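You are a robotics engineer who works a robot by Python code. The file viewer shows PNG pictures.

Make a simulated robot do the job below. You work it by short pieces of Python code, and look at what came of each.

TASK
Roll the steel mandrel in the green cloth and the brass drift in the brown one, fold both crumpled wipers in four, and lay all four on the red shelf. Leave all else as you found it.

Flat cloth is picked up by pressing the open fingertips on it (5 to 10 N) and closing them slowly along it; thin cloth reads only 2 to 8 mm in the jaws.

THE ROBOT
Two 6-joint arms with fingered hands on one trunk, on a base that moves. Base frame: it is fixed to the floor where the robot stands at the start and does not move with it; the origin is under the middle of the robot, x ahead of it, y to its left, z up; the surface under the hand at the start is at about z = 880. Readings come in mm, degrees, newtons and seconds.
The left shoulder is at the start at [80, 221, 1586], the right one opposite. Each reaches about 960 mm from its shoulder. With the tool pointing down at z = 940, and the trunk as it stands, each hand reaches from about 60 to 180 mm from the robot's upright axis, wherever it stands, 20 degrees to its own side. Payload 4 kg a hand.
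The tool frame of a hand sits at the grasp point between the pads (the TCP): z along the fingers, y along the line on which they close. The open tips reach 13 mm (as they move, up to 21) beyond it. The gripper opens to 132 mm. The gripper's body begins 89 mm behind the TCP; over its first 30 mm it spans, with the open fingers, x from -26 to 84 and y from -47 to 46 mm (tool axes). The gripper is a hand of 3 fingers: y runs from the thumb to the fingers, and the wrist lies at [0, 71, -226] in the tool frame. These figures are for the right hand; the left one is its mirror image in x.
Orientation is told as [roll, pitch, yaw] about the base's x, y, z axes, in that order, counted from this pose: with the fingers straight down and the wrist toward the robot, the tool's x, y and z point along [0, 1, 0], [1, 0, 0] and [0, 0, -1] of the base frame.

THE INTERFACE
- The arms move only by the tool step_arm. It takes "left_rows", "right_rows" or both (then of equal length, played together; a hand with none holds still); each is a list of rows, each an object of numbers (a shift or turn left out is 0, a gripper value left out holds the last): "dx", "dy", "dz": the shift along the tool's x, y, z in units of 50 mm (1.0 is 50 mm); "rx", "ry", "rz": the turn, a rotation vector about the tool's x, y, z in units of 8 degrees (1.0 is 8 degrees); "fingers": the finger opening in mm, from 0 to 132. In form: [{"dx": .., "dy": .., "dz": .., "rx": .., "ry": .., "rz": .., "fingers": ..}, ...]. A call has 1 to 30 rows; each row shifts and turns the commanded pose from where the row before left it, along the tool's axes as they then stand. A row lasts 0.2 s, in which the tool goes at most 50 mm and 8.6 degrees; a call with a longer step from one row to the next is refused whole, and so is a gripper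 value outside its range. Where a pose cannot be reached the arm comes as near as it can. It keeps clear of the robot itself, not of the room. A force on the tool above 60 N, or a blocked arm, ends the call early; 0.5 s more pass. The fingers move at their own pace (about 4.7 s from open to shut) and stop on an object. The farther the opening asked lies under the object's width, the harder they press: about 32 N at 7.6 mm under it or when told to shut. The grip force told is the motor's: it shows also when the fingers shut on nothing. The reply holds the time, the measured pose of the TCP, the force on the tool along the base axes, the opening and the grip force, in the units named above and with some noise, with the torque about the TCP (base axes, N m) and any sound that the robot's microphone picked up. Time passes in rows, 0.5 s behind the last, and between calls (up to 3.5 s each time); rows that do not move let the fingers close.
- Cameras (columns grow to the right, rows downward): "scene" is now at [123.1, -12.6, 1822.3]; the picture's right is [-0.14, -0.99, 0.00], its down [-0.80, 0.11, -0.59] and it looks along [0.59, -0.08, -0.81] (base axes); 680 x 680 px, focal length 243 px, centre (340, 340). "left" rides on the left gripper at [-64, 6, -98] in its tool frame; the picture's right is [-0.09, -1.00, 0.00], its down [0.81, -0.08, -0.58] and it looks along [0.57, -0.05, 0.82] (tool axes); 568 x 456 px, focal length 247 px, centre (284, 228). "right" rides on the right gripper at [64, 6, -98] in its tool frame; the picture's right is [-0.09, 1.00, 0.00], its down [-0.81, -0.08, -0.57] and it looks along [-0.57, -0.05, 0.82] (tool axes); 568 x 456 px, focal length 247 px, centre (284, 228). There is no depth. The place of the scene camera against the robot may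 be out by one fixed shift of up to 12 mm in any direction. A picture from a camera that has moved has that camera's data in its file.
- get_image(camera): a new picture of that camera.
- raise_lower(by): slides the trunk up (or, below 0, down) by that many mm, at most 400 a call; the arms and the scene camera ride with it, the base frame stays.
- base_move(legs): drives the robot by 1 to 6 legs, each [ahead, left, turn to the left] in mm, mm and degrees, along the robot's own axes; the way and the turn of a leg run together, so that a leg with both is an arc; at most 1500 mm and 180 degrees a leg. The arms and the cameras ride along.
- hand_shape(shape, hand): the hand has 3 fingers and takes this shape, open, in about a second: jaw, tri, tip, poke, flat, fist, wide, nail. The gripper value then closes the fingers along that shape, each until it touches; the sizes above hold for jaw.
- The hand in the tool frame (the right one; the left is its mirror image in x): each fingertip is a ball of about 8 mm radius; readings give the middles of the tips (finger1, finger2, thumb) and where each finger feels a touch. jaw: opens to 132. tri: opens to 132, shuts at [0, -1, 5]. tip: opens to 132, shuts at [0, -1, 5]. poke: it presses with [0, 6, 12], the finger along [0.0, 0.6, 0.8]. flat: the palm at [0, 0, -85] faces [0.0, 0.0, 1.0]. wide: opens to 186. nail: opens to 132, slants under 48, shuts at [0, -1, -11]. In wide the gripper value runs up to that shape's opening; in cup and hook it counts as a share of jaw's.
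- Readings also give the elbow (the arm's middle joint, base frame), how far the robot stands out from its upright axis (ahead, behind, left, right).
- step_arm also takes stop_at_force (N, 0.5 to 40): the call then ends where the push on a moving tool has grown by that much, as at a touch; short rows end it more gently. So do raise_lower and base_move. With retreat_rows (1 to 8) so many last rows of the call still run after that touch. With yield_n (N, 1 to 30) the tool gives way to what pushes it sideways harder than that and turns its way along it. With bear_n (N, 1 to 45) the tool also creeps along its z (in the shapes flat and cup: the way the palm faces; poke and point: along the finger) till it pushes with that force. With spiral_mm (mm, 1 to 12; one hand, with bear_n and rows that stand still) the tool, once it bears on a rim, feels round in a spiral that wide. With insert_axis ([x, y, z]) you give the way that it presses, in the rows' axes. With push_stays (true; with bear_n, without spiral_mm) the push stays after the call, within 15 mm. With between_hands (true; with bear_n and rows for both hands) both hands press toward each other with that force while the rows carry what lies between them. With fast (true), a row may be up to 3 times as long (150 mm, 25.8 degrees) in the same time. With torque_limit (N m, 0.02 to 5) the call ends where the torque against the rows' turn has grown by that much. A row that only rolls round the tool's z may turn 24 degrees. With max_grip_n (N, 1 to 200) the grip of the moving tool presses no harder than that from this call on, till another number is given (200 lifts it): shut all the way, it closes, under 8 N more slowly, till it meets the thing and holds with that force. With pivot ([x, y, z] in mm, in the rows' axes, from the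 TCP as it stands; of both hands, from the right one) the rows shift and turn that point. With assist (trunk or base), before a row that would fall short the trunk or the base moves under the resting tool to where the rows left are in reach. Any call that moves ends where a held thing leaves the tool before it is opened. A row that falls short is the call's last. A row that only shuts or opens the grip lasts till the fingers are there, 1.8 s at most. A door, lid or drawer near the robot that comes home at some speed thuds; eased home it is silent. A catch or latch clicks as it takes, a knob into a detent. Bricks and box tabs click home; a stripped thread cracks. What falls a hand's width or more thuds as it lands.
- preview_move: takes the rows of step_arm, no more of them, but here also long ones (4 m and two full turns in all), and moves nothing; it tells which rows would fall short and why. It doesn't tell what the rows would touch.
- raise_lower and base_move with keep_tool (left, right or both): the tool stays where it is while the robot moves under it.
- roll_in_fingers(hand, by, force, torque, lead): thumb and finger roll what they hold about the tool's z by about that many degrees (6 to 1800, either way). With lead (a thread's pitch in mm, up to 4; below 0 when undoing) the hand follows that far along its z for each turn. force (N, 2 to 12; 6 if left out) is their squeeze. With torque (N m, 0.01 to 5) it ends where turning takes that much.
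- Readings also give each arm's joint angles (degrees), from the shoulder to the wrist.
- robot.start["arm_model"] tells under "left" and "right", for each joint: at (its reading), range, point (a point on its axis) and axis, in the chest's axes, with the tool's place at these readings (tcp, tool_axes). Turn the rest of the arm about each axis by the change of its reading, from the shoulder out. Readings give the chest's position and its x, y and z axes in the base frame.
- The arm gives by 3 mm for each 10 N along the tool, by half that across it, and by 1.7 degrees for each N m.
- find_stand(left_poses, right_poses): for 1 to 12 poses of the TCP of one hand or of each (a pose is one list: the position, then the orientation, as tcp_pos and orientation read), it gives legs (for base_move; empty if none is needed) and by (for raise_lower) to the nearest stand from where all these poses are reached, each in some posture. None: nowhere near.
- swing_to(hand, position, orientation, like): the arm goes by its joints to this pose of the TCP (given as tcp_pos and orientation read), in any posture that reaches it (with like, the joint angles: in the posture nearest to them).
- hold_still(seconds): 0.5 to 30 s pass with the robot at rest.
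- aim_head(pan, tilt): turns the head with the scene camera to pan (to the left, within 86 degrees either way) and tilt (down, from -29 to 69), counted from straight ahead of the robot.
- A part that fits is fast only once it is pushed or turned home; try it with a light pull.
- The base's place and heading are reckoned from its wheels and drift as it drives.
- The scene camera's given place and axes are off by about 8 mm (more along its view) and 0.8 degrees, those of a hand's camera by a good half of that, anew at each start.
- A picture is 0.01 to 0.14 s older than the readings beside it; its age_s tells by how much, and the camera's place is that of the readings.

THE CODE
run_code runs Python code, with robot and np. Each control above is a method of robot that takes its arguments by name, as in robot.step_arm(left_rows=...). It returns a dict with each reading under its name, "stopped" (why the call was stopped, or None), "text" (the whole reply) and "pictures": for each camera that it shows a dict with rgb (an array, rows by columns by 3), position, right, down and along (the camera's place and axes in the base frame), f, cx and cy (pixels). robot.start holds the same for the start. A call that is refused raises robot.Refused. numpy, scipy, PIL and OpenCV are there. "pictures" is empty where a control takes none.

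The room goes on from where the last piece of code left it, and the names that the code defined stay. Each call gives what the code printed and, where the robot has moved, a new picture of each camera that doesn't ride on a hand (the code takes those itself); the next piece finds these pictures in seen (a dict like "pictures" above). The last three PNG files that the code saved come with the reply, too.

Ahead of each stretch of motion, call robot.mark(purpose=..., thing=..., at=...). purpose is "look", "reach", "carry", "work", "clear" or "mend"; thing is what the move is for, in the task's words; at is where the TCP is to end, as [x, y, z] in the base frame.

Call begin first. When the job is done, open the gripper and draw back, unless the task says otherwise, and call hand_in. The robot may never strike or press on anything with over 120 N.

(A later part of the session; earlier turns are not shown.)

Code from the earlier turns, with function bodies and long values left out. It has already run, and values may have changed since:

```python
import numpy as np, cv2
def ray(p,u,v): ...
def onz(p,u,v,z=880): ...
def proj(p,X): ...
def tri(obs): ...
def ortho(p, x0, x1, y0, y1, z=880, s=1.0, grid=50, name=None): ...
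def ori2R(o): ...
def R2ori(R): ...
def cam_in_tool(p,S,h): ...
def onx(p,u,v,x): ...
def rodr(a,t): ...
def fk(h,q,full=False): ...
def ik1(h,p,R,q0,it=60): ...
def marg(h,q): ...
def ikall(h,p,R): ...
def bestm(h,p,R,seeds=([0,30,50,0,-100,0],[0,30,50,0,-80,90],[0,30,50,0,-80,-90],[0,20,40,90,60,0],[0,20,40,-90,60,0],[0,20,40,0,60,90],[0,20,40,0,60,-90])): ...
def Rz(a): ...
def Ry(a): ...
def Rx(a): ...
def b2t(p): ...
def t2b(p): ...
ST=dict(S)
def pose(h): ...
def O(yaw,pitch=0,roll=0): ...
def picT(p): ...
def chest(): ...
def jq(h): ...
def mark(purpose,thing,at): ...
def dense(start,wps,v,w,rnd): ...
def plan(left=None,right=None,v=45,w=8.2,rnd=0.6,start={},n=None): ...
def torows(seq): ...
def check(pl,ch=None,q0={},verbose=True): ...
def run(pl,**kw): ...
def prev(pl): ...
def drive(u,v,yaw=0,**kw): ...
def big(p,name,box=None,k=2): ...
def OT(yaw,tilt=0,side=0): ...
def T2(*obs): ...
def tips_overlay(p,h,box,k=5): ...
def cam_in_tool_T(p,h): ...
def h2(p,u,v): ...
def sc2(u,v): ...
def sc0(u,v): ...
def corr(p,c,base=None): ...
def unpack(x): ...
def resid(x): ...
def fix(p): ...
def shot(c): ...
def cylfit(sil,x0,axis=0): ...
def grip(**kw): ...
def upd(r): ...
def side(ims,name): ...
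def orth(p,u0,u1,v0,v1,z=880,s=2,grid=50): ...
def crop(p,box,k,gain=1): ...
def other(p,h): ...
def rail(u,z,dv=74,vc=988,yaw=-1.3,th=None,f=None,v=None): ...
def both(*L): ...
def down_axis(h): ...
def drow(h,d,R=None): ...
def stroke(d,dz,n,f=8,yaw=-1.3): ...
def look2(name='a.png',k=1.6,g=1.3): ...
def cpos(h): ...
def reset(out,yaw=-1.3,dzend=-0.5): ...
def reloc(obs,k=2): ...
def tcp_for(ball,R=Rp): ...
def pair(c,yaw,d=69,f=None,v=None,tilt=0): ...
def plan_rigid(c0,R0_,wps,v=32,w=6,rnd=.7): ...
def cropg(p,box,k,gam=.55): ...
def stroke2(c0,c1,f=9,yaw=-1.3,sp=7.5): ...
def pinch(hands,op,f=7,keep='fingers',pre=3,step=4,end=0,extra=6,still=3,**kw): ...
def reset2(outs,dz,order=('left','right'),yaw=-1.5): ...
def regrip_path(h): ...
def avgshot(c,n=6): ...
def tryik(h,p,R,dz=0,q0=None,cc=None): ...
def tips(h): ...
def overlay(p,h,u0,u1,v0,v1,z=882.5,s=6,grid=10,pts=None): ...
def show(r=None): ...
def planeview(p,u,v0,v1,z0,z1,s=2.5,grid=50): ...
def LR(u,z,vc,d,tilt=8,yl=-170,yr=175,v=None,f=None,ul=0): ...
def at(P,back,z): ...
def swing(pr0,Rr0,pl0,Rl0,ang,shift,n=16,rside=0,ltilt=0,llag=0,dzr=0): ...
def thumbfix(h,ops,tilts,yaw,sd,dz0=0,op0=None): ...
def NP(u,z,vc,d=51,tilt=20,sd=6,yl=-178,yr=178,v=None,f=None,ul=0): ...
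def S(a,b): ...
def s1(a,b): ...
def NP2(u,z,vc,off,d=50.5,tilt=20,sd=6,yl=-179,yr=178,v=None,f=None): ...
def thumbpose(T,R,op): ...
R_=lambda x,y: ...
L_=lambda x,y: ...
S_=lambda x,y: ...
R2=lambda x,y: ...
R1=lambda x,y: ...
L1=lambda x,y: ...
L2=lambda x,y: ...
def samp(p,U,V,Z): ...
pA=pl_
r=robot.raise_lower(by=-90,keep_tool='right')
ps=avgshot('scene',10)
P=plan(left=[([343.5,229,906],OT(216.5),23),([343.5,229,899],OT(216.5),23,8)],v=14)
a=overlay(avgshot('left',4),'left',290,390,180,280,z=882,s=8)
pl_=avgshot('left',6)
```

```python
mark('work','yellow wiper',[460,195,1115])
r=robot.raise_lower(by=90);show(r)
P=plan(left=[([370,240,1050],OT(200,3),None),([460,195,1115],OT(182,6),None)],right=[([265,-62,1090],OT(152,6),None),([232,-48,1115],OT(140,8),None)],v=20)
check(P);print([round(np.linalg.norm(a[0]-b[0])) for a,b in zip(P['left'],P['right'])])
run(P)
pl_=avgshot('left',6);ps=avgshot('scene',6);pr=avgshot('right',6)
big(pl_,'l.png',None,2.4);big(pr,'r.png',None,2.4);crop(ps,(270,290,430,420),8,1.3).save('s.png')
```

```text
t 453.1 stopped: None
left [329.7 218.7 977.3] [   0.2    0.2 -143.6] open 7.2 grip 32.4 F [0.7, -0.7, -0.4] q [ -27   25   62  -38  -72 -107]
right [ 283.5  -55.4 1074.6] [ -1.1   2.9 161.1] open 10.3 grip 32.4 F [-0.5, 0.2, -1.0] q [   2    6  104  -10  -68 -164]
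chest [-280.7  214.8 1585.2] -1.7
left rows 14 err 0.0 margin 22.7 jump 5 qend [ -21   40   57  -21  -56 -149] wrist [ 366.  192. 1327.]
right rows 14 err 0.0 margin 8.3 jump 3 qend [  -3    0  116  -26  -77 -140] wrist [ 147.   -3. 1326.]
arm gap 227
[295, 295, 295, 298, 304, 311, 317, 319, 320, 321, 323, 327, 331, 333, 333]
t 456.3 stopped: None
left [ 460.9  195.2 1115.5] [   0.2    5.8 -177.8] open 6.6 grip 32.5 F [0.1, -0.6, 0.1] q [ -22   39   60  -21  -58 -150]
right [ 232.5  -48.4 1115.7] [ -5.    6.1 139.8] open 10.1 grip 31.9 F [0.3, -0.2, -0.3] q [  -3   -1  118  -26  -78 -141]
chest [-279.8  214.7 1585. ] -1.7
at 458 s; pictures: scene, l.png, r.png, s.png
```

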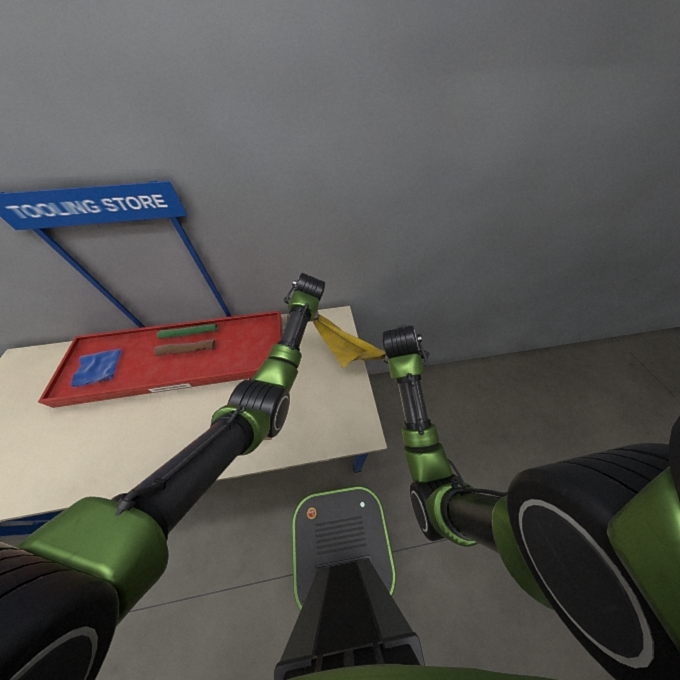

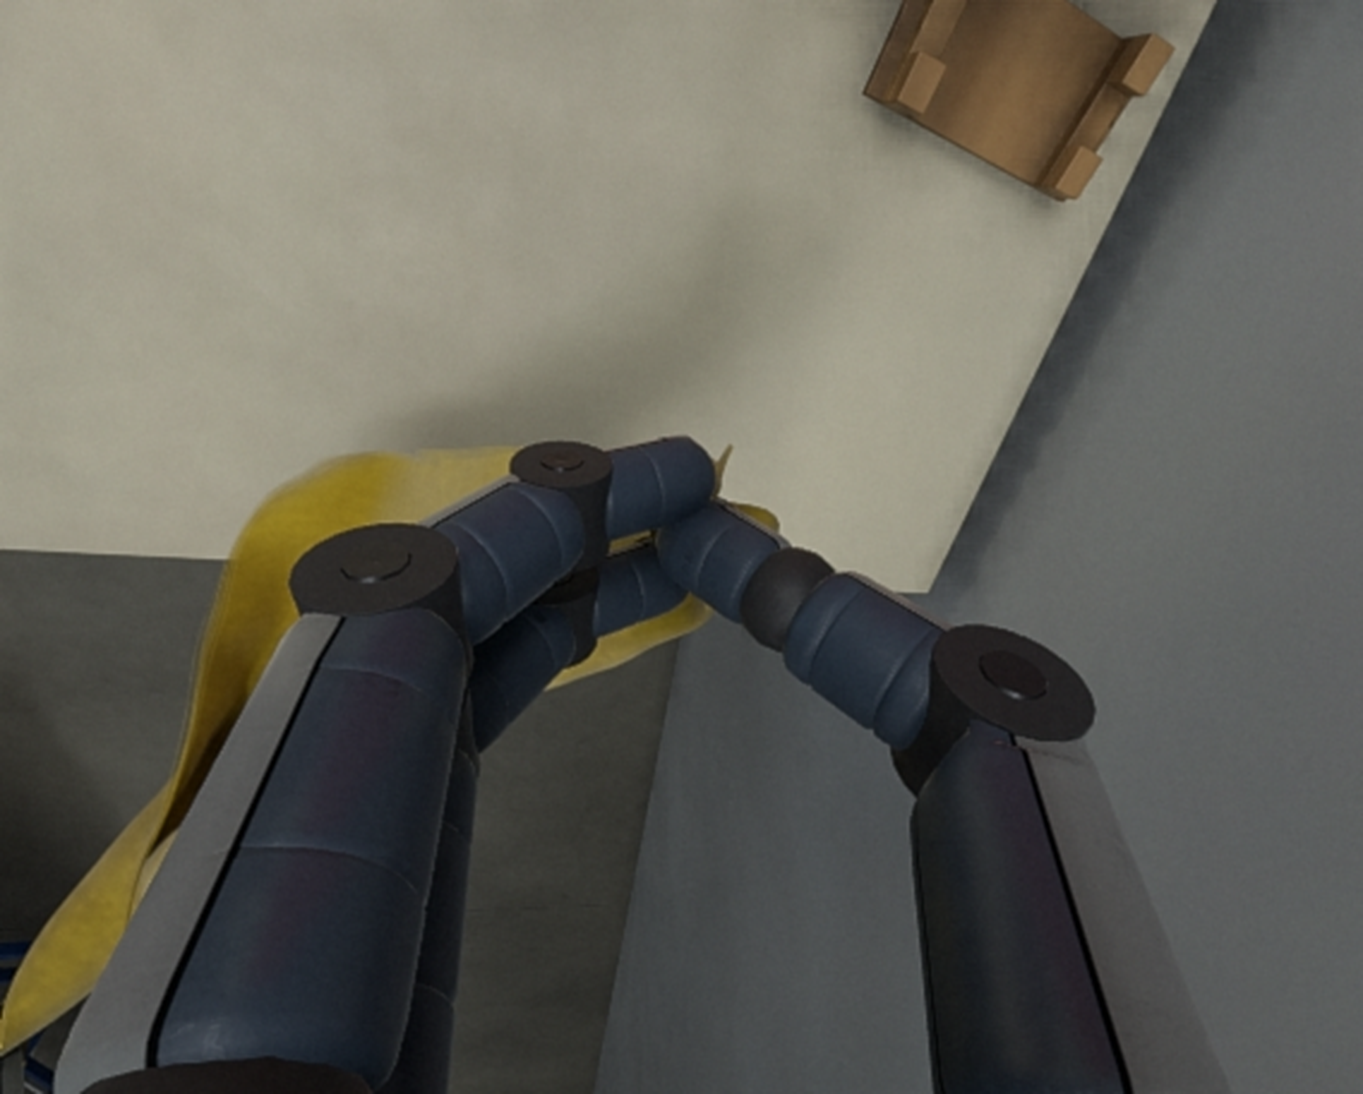

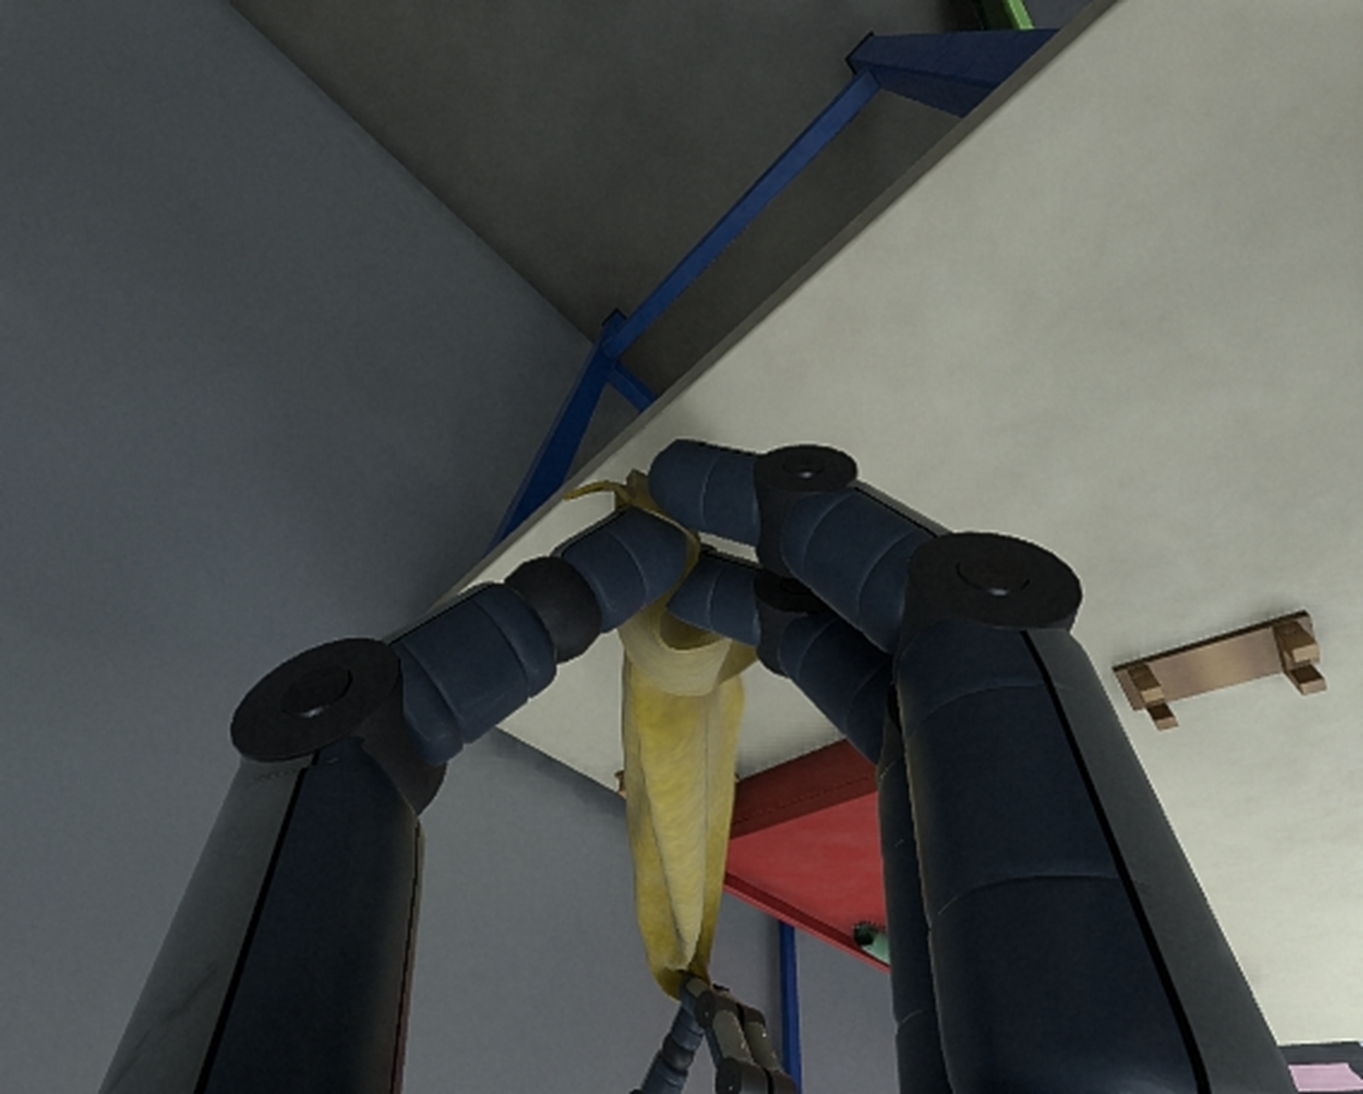

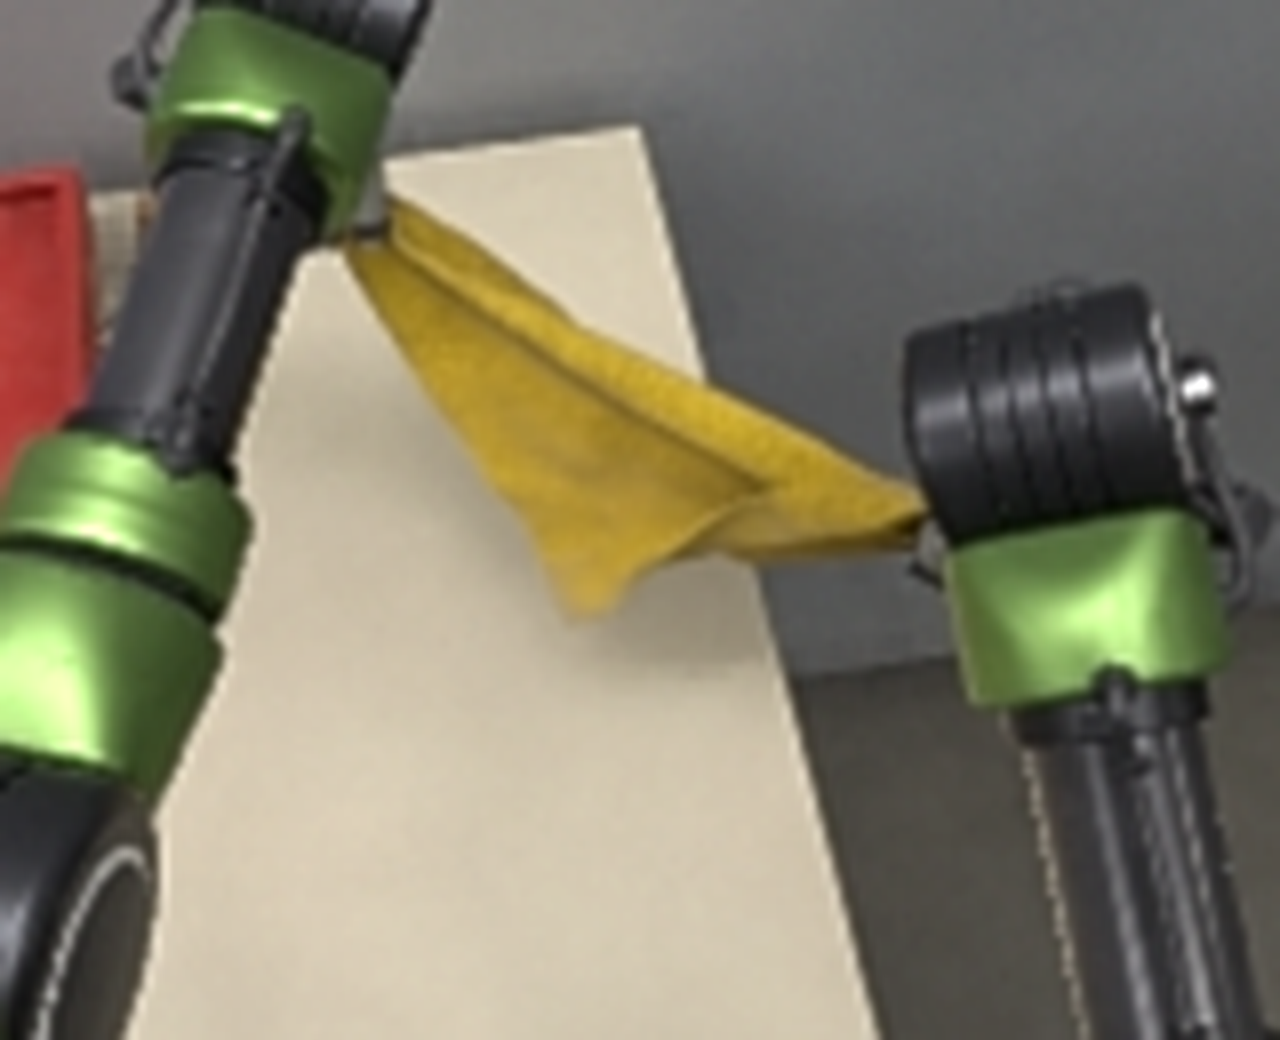

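```python
pL,pR=pose('left')[0],pose('right')[0];d=(pL-pR)*[1,1,0];d/=np.linalg.norm(d);n=np.array([d[1],-d[0],0]);print(n)
for z in (890,910,930,950,970,990):
    X=onz(pr,637/2.4,470/2.4,z);Y=onz(ps,270+590/8,290+620/8,z)
    print(z,'C?',np.round(X),round((X-pR)@d),round((X-pR)@n),' A',np.round(Y),round((Y-pR)@d),round((Y-pR)@n),np.round(proj(pl_,Y)*2.4),np.round(proj(pl_,X)*2.4))
crop(pr,(215,170,335,320),9,2).save('r.png')
```

```text
[ 0.7 -0.7  0. ]
890 C? [359.  12. 890.] 131 51  A [343.  94. 890.] 179 -16 [417. 447.] [458. 564.]
910 C? [348.   5. 910.] 118 47  A [332.  96. 910.] 173 -26 [385. 458.] [432. 591.]
930 C? [336.  -1. 930.] 105 43  A [322.  98. 930.] 168 -35 [349. 471.] [405. 620.]
950 C? [324.  -8. 950.] 92 39  A [311. 100. 950.] 162 -45 [308. 485.] [375. 651.]
970 C? [312. -15. 970.] 79 35  A [300. 102. 970.] 156 -54 [261. 502.] [342. 685.]
990 C? [300. -21. 990.] 66 31  A [289. 105. 990.] 150 -63 [207. 521.] [306. 723.]
at 458 s; pictures: r.png
```

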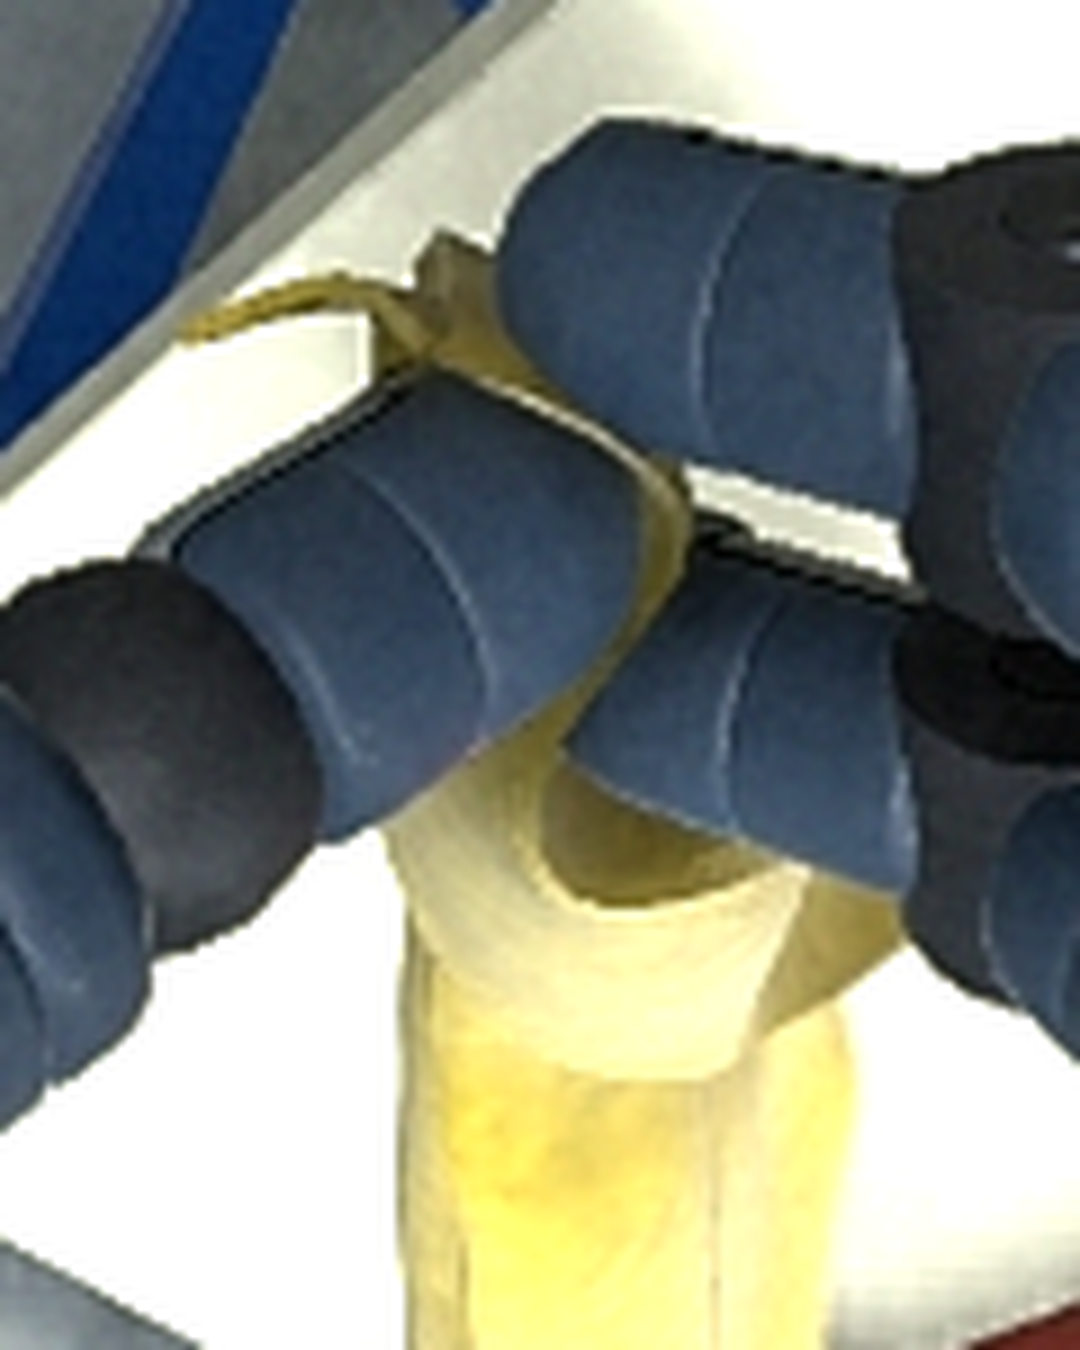

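```python
e=-n;way=[(22,1072),(78,1030),(148,975),(212,928)]
WL=[(pL*[1,1,0]+e*s+[0,0,z+(8 if s>200 else 0)],OT(182,6*(1-s/212)),None) for s,z in way]
WR=[(pR*[1,1,0]+e*s+[0,0,z-(6 if s>200 else 0)],OT(140+8*s/212,8*(1-s/212)),None) for s,z in way]
P=plan(left=WL,right=WR,v=20);check(P);print(WL[-1][0],WR[-1][0])
mark('work','yellow wiper',WR[-1][0])
run(P)
pl_=avgshot('left',6);ps=avgshot('scene',6);pr=avgshot('right',6)
big(pl_,'l.png',None,2.4);big(pr,'r.png',None,2.4);crop(ps,(260,320,420,450),8,1.3).save('s.png')
```

```text
left rows 18 err 0.0 margin 12.0 jump 3 qend [ -11   11   74  -13  -47 -160] wrist [ 236.  338. 1157.]
right rows 18 err 0.0 margin 30.7 jump 3 qend [ -33  -16  100  -38  -69 -107] wrist [  18.  134. 1143.]
arm gap 251
[306.2 340.2 936. ] [ 77.8  96.6 922. ]
t 461.9 stopped: None
left [306.  340.9 935.6] [  -0.3    0.2 -177.9] open 6.6 grip 31.9 F [0.4, -1.1, 0.2] q [ -11   10   76  -13  -48 -160]
right [ 77.9  98.4 922.2] [ -0.3   0.1 147.5] open 10.0 grip 32.3 F [0.9, -0.2, -0.5] q [ -34  -16  102  -38  -70 -106]
chest [-281.4  215.5 1585. ] -1.7
at 462 s; pictures: scene, l.png, r.png, s.png
```

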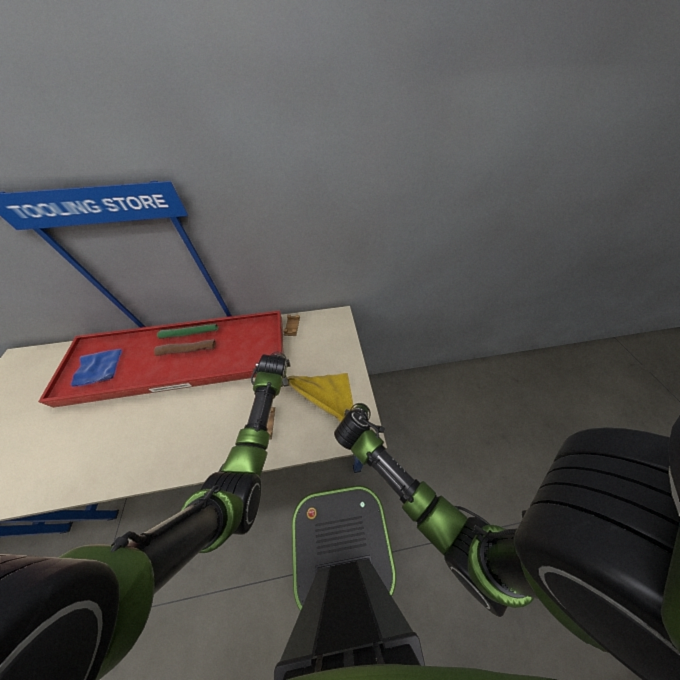

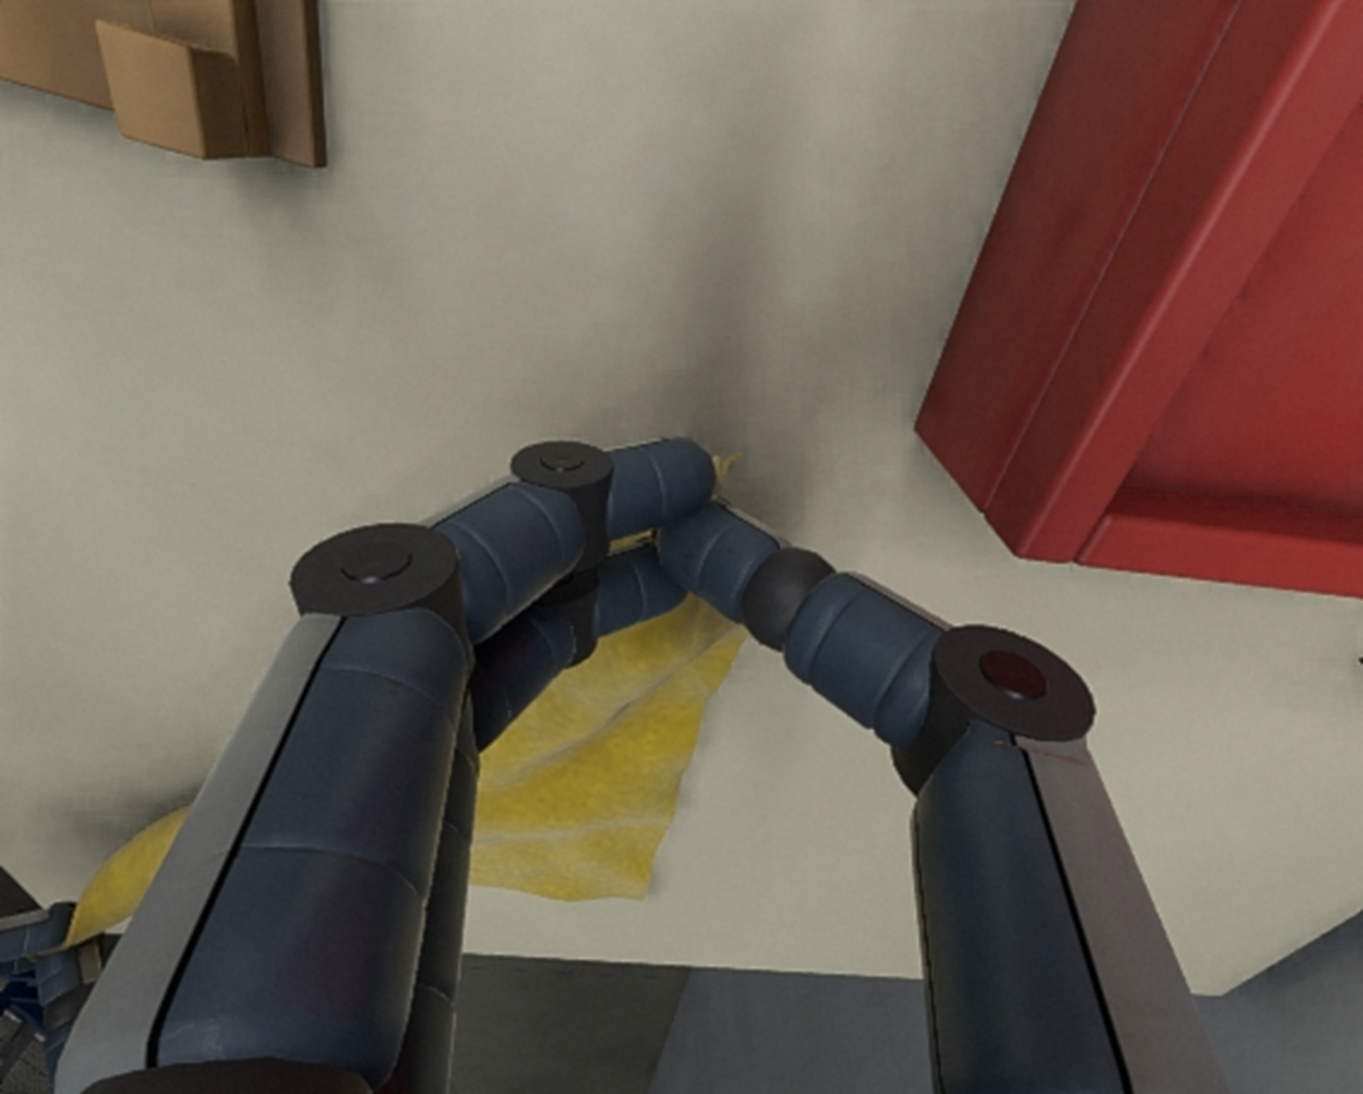

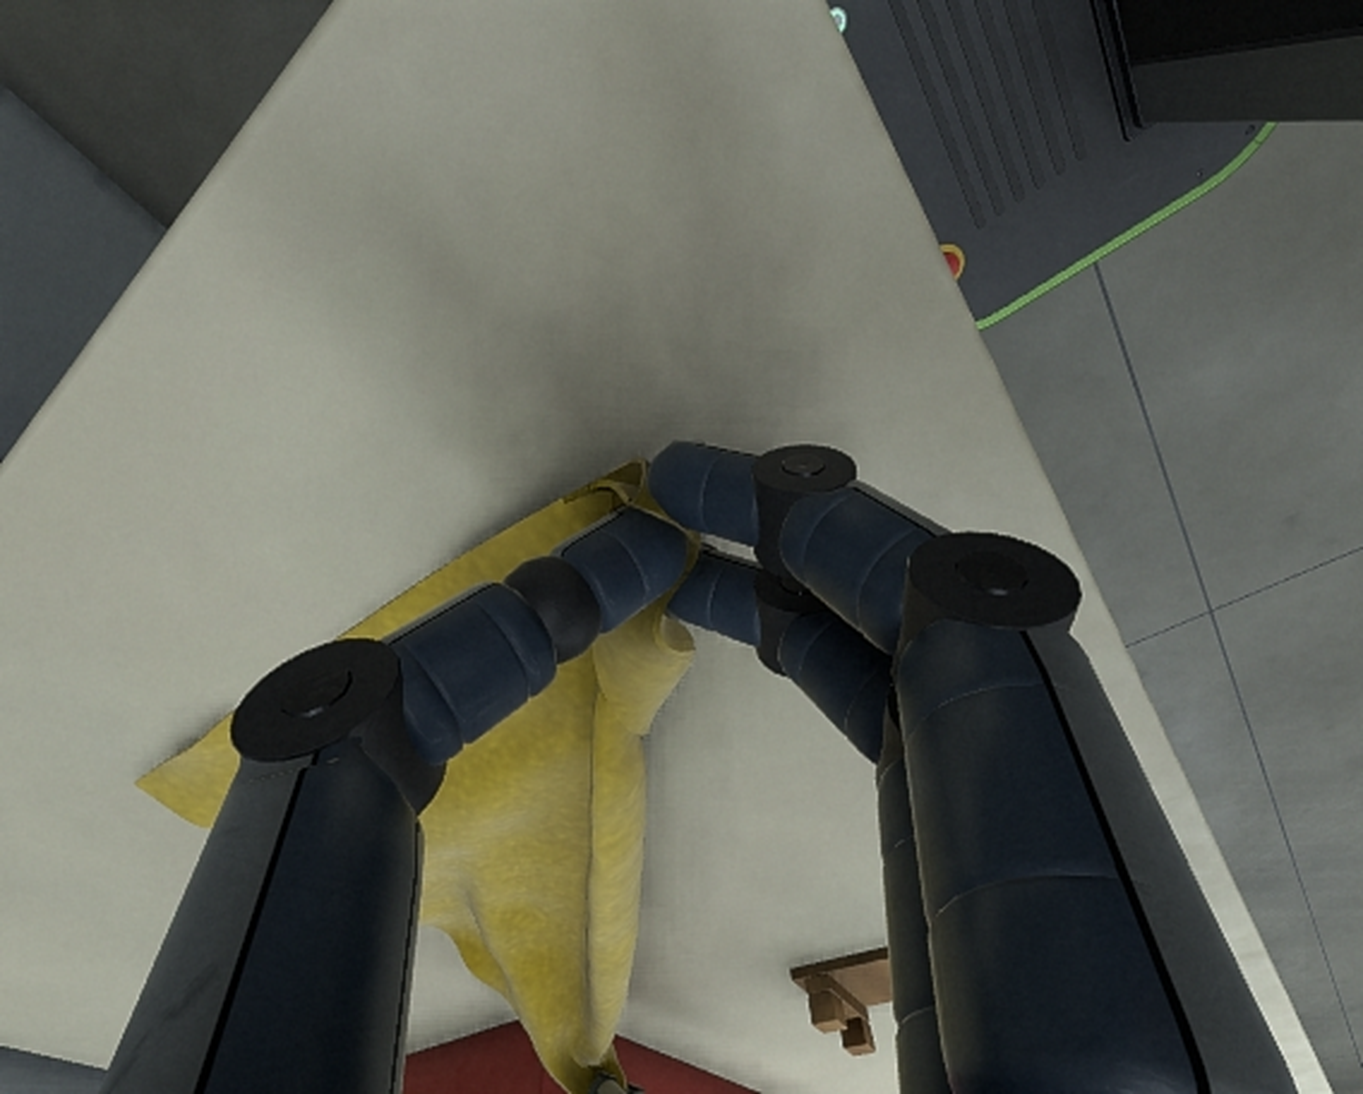

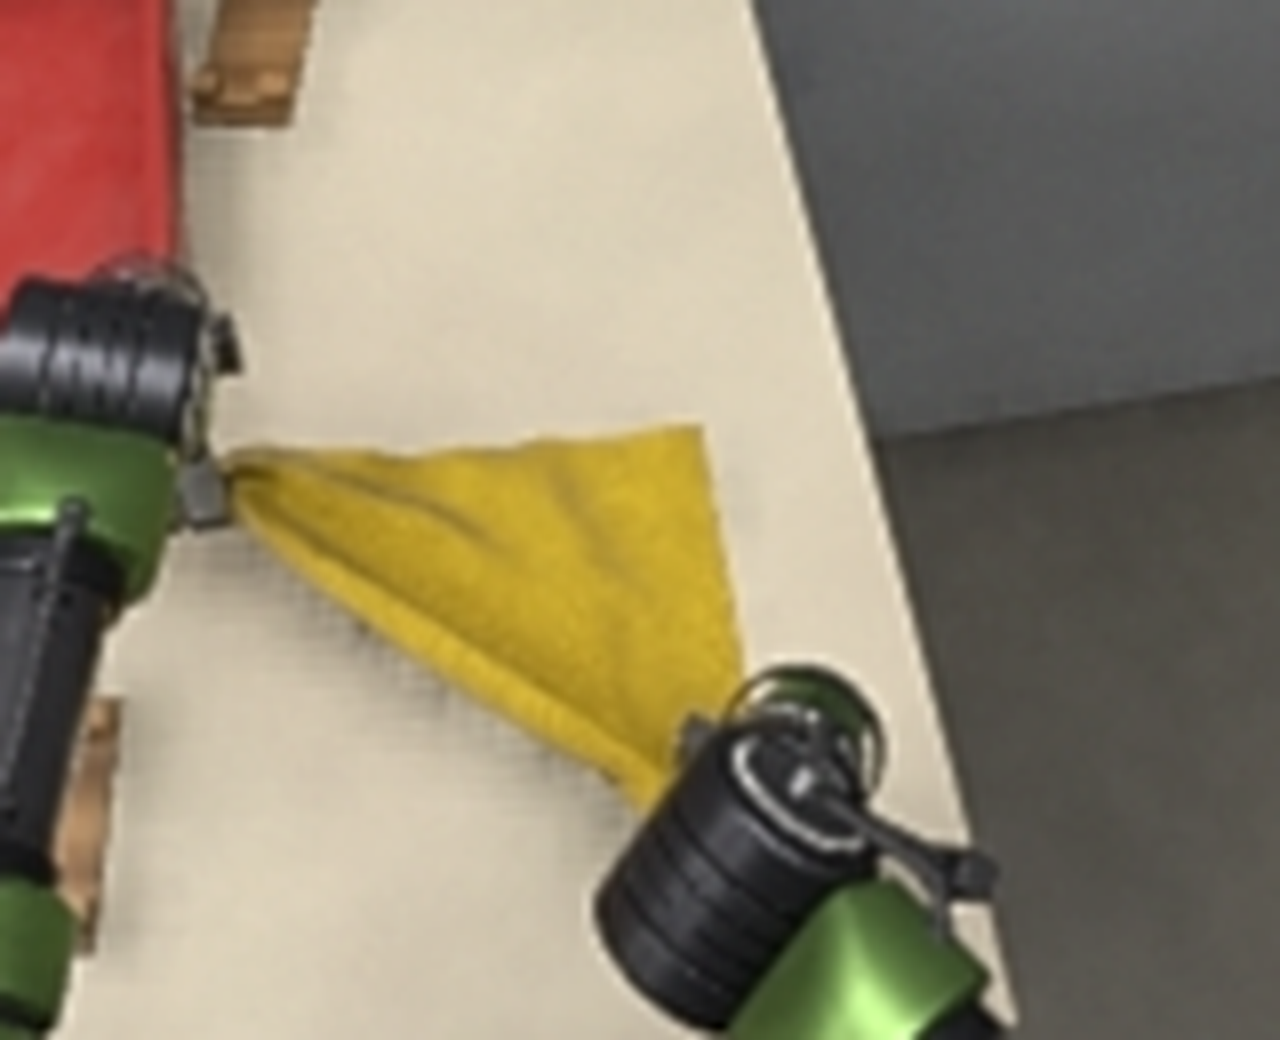

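```python
X,res=tri([(pl_,645/2.4,897/2.4),(pr,135/2.4,783/2.4)]);print(X,res)
C=onz(pr,135/2.4,783/2.4,882);print(C,onz(pl_,645/2.4,897/2.4,882),onz(pr,228/2.4,714/2.4,882),onz(pr,345/2.4,637/2.4,882))
hd=np.degrees(np.arctan2(*(C-onz(pr,228/2.4,714/2.4,882))[1::-1]));print(hd)
tgt=np.array([C[0]-24,C[1]+17,915.])
p,R=pose('right')
P=plan(right=[(p+[0,0,-6],R,24,3),(p+[-2,-2,30],R,28,14),([190,100,975],OT(165),24),(tgt+[-12,0,22],OT(179),23),(tgt,OT(180),23,14)],v=36)
check(P)
mark('reach','yellow wiper',tgt)
run(P)
pr=avgshot('right',6);ps=avgshot('scene',4)
big(pr,'r.png',None,2.4)
overlay(pr,'right',C[0]-80,C[0]+20,C[1]-25,C[1]+75,z=882,s=8).save('o.png')
```

```text
[318.6  83.3 881.9] [array([0.1, 0.4]), array([ 0.6, -0.4])]
[319.5  83.2 882. ] [318.3  84.5 882. ] [255.1  84.1 882. ] [193.8  87.4 882. ]
-0.779123082799762
right rows 16 err 0.0 margin 12.5 jump 9 qend [ -16   13   68  -13  -42 -160] wrist [ 225.  100. 1136.]
t 465.5 stopped: None
left [306.2 341.  935.6] [  -0.3    0.2 -177.9] open 6.6 grip 31.7 F [0.3, -1.1, 0.2] q [ -11   10   76  -13  -48 -160]
right [295.7 101.  914.1] [   0.1   -0.4 -179.9] open 22.9 grip 0.0 F [0.0, -0.2, 0.2] q [ -16   12   70  -13  -44 -160]
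chest [-280.2  215.8 1585. ] -1.7
at 466 s; pictures: scene, r.png, o.png
```

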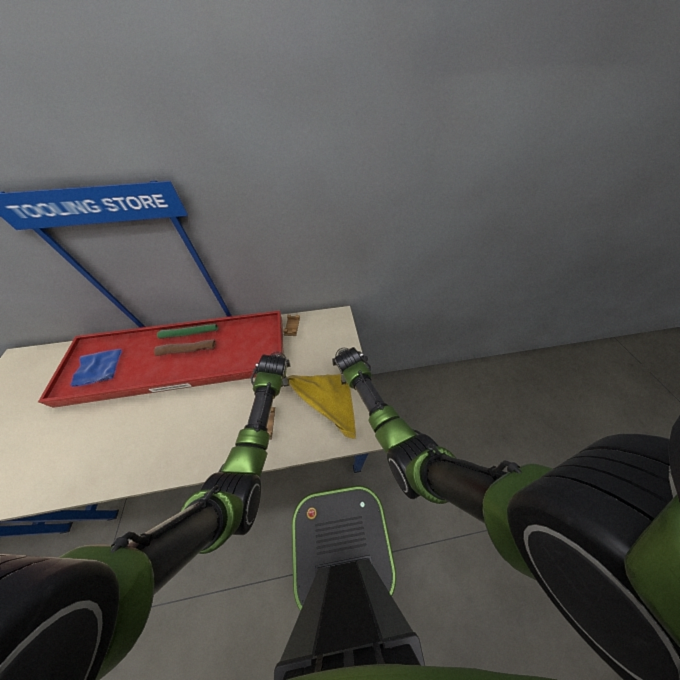

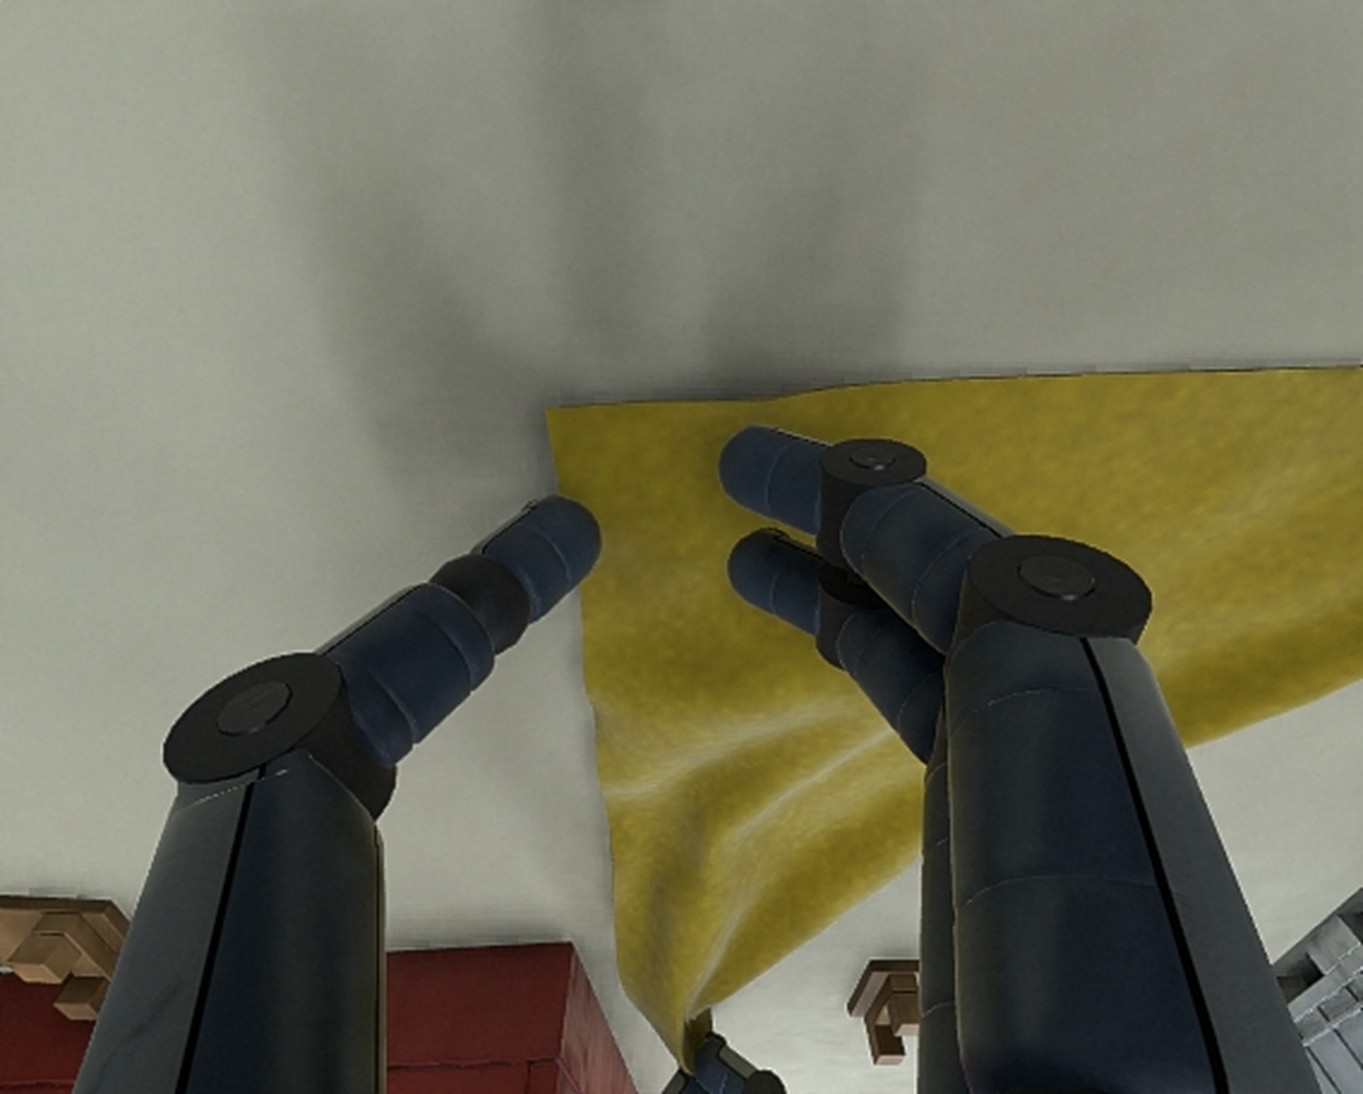

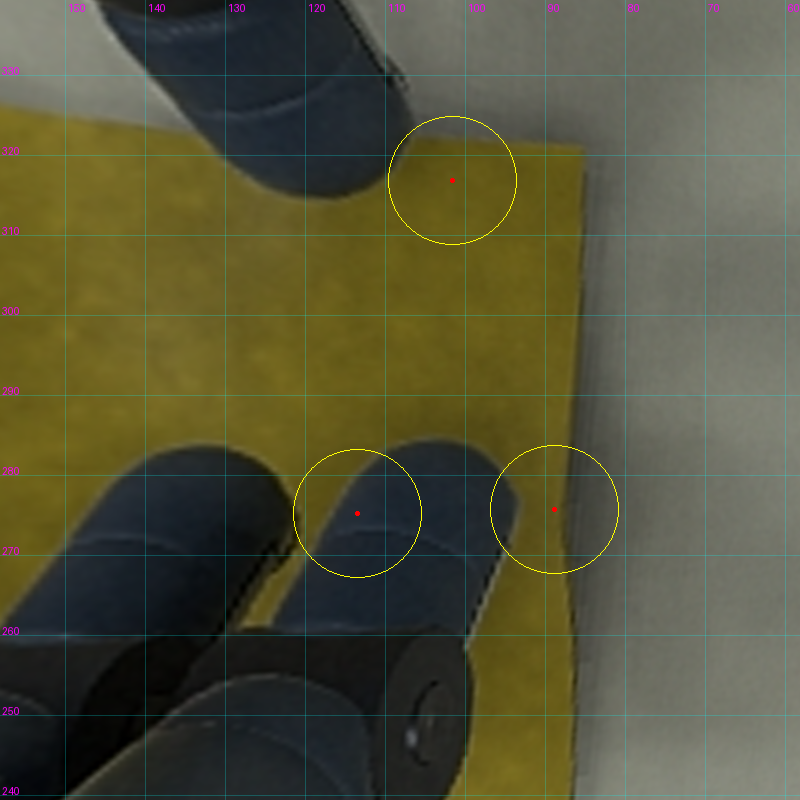

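```python
mark('work','yellow wiper',[284,103.5,894])
P=plan(right=[([296,103.5,899.5],OT(178.5),23)],v=9);run(P)
a=overlay(avgshot('right',4),'right',C[0]-80,C[0]+20,C[1]-25,C[1]+75,z=882,s=8)
pinch(['right'],23,pre=4)
pr=avgshot('right',6)
side([a,crop(pr,(190,130,370,290),5,1.5)],'o.png')
```

```text
t 467.0 stopped: None
left [306.2 341.  935.7] [  -0.3    0.2 -177.9] open 6.6 grip 31.9 F [0.5, -1.1, 0.5] q [ -11   10   76  -13  -48 -160]
right [296.3 103.4 898.9] [  0.2   0.  178.7] open 22.9 grip 0.1 F [-0.2, 0.7, 0.0] q [ -16   13   66  -16  -41 -156]
chest [-280.3  215.8 1585. ] -1.7
t 470.1 stopped: None
left [305.7 341.1 935.9] [  -0.3    0.2 -177.9] open 6.6 grip 32.1 F [0.3, -0.5, 0.5] q [ -11   10   76  -13  -48 -160]
right [280.7 104.7 890. ] [  0.    0.5 178.7] open 4.4 grip 32.0 F [1.6, -0.1, 7.1] q [ -17   10   68  -17  -40 -154]
chest [-281.4  215.9 1585.1] -1.7
right tips [[12.5, 0.6, -0.8], [-11.5, 1.5, 1.4], [-0.2, 0.9, -3.0]] touch None
at 470 s; pictures: scene, o.png
```

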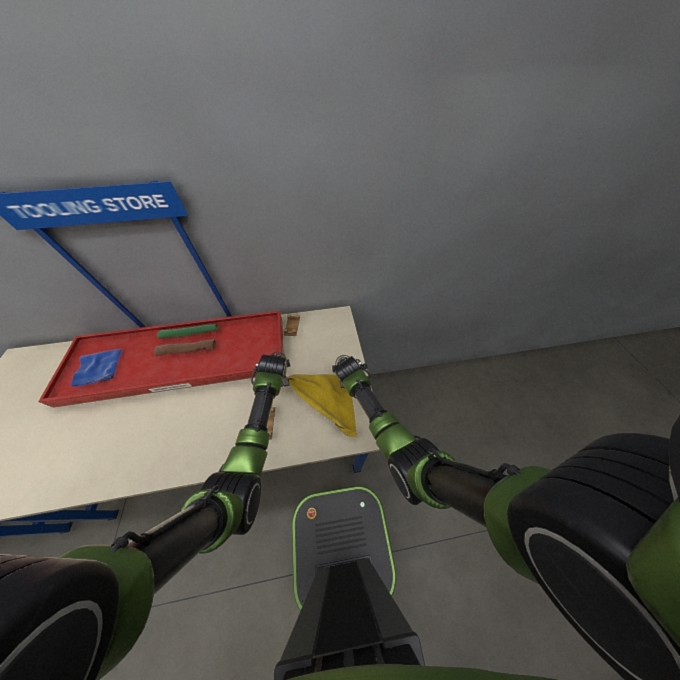

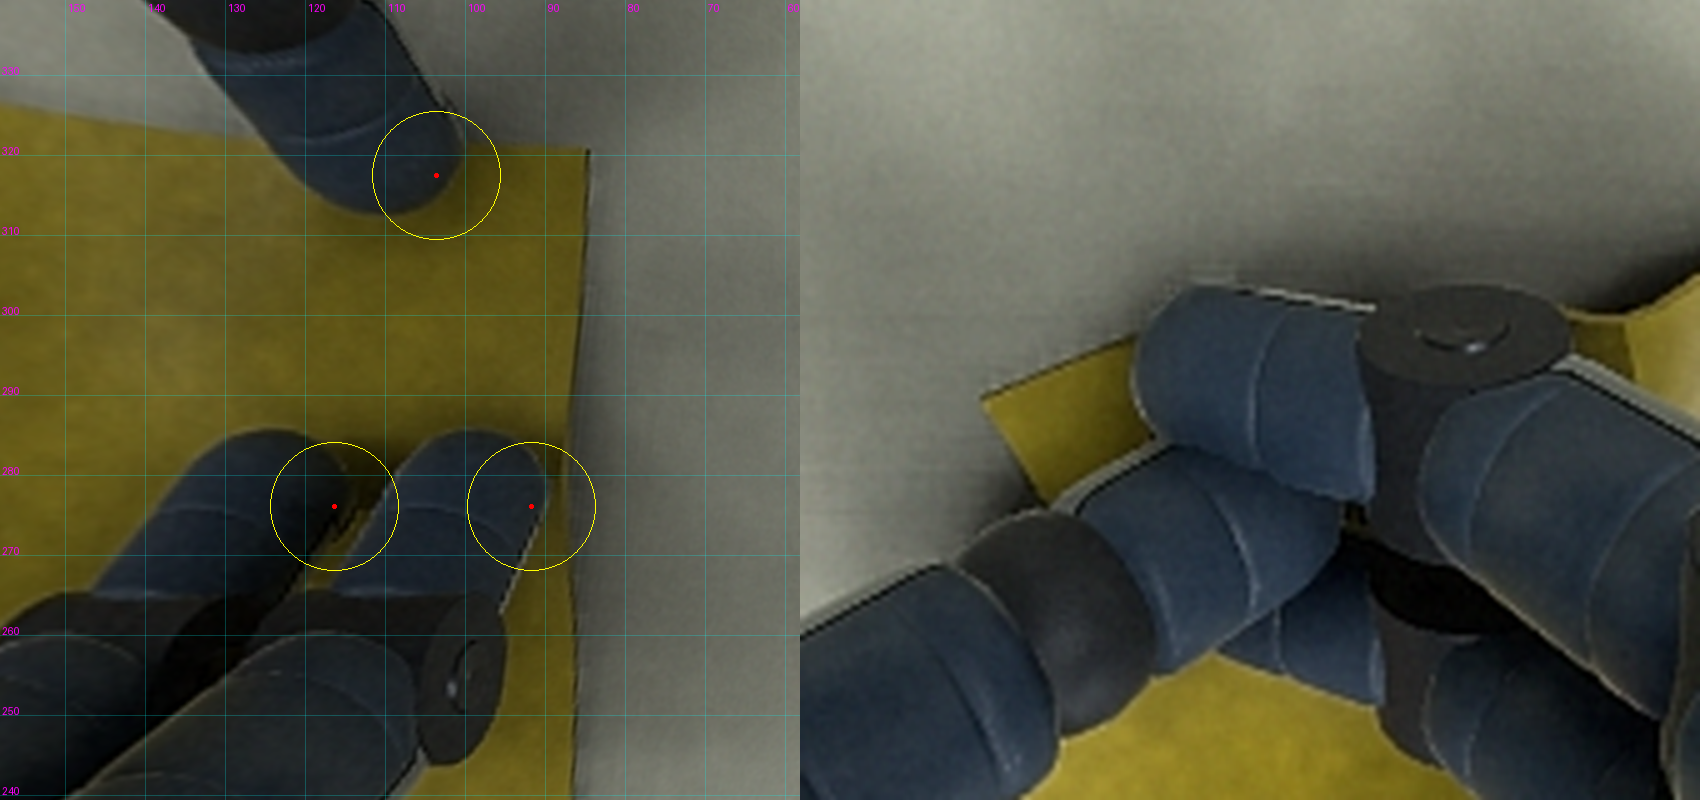

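```python
p,R=pose('right')
mark('work','yellow wiper',[281,104,912])
P=plan(right=[([281,104.5,912],OT(178.5),None)],v=9);run(P)
print(ST['right_fingertips'])
pr=avgshot('right',6);pl_=avgshot('left',6)
side([overlay(pr,'right',C[0]-110,C[0]+10,C[1]-25,C[1]+75,z=882,s=7),crop(pr,(190,130,410,300),5,1.5)],'o.png')
crop(pl_,(180,300,320,420),8,1.5).save('l.png')
```

```text
t 471.5 stopped: stopped in row 5 (right hand): the held thing left the tool; the commanded pose is now the measured one
  > stopped in row 5 (right hand): the held thing left the tool; the commanded pose is now the measured one
left [306.1 341.1 935.8] [  -0.3    0.2 -177.9] open 6.6 grip 31.9 F [0.4, -0.6, 0.5] q [ -11   10   76  -13  -48 -160]
right [278.9 104.  907.2] [  0.1  -0.3 178.4] open 0.0 grip 17.1 F [-0.1, 0.0, -0.1] q [ -17   10   72  -16  -44 -156]
chest [-280.5  215.8 1585. ] -1.7
[[11.7, 3.9, 4.7], [-12.5, 4.7, 4.5], [-0.3, -1.8, 1.6]]
at 471 s; pictures: scene, o.png, l.png
```

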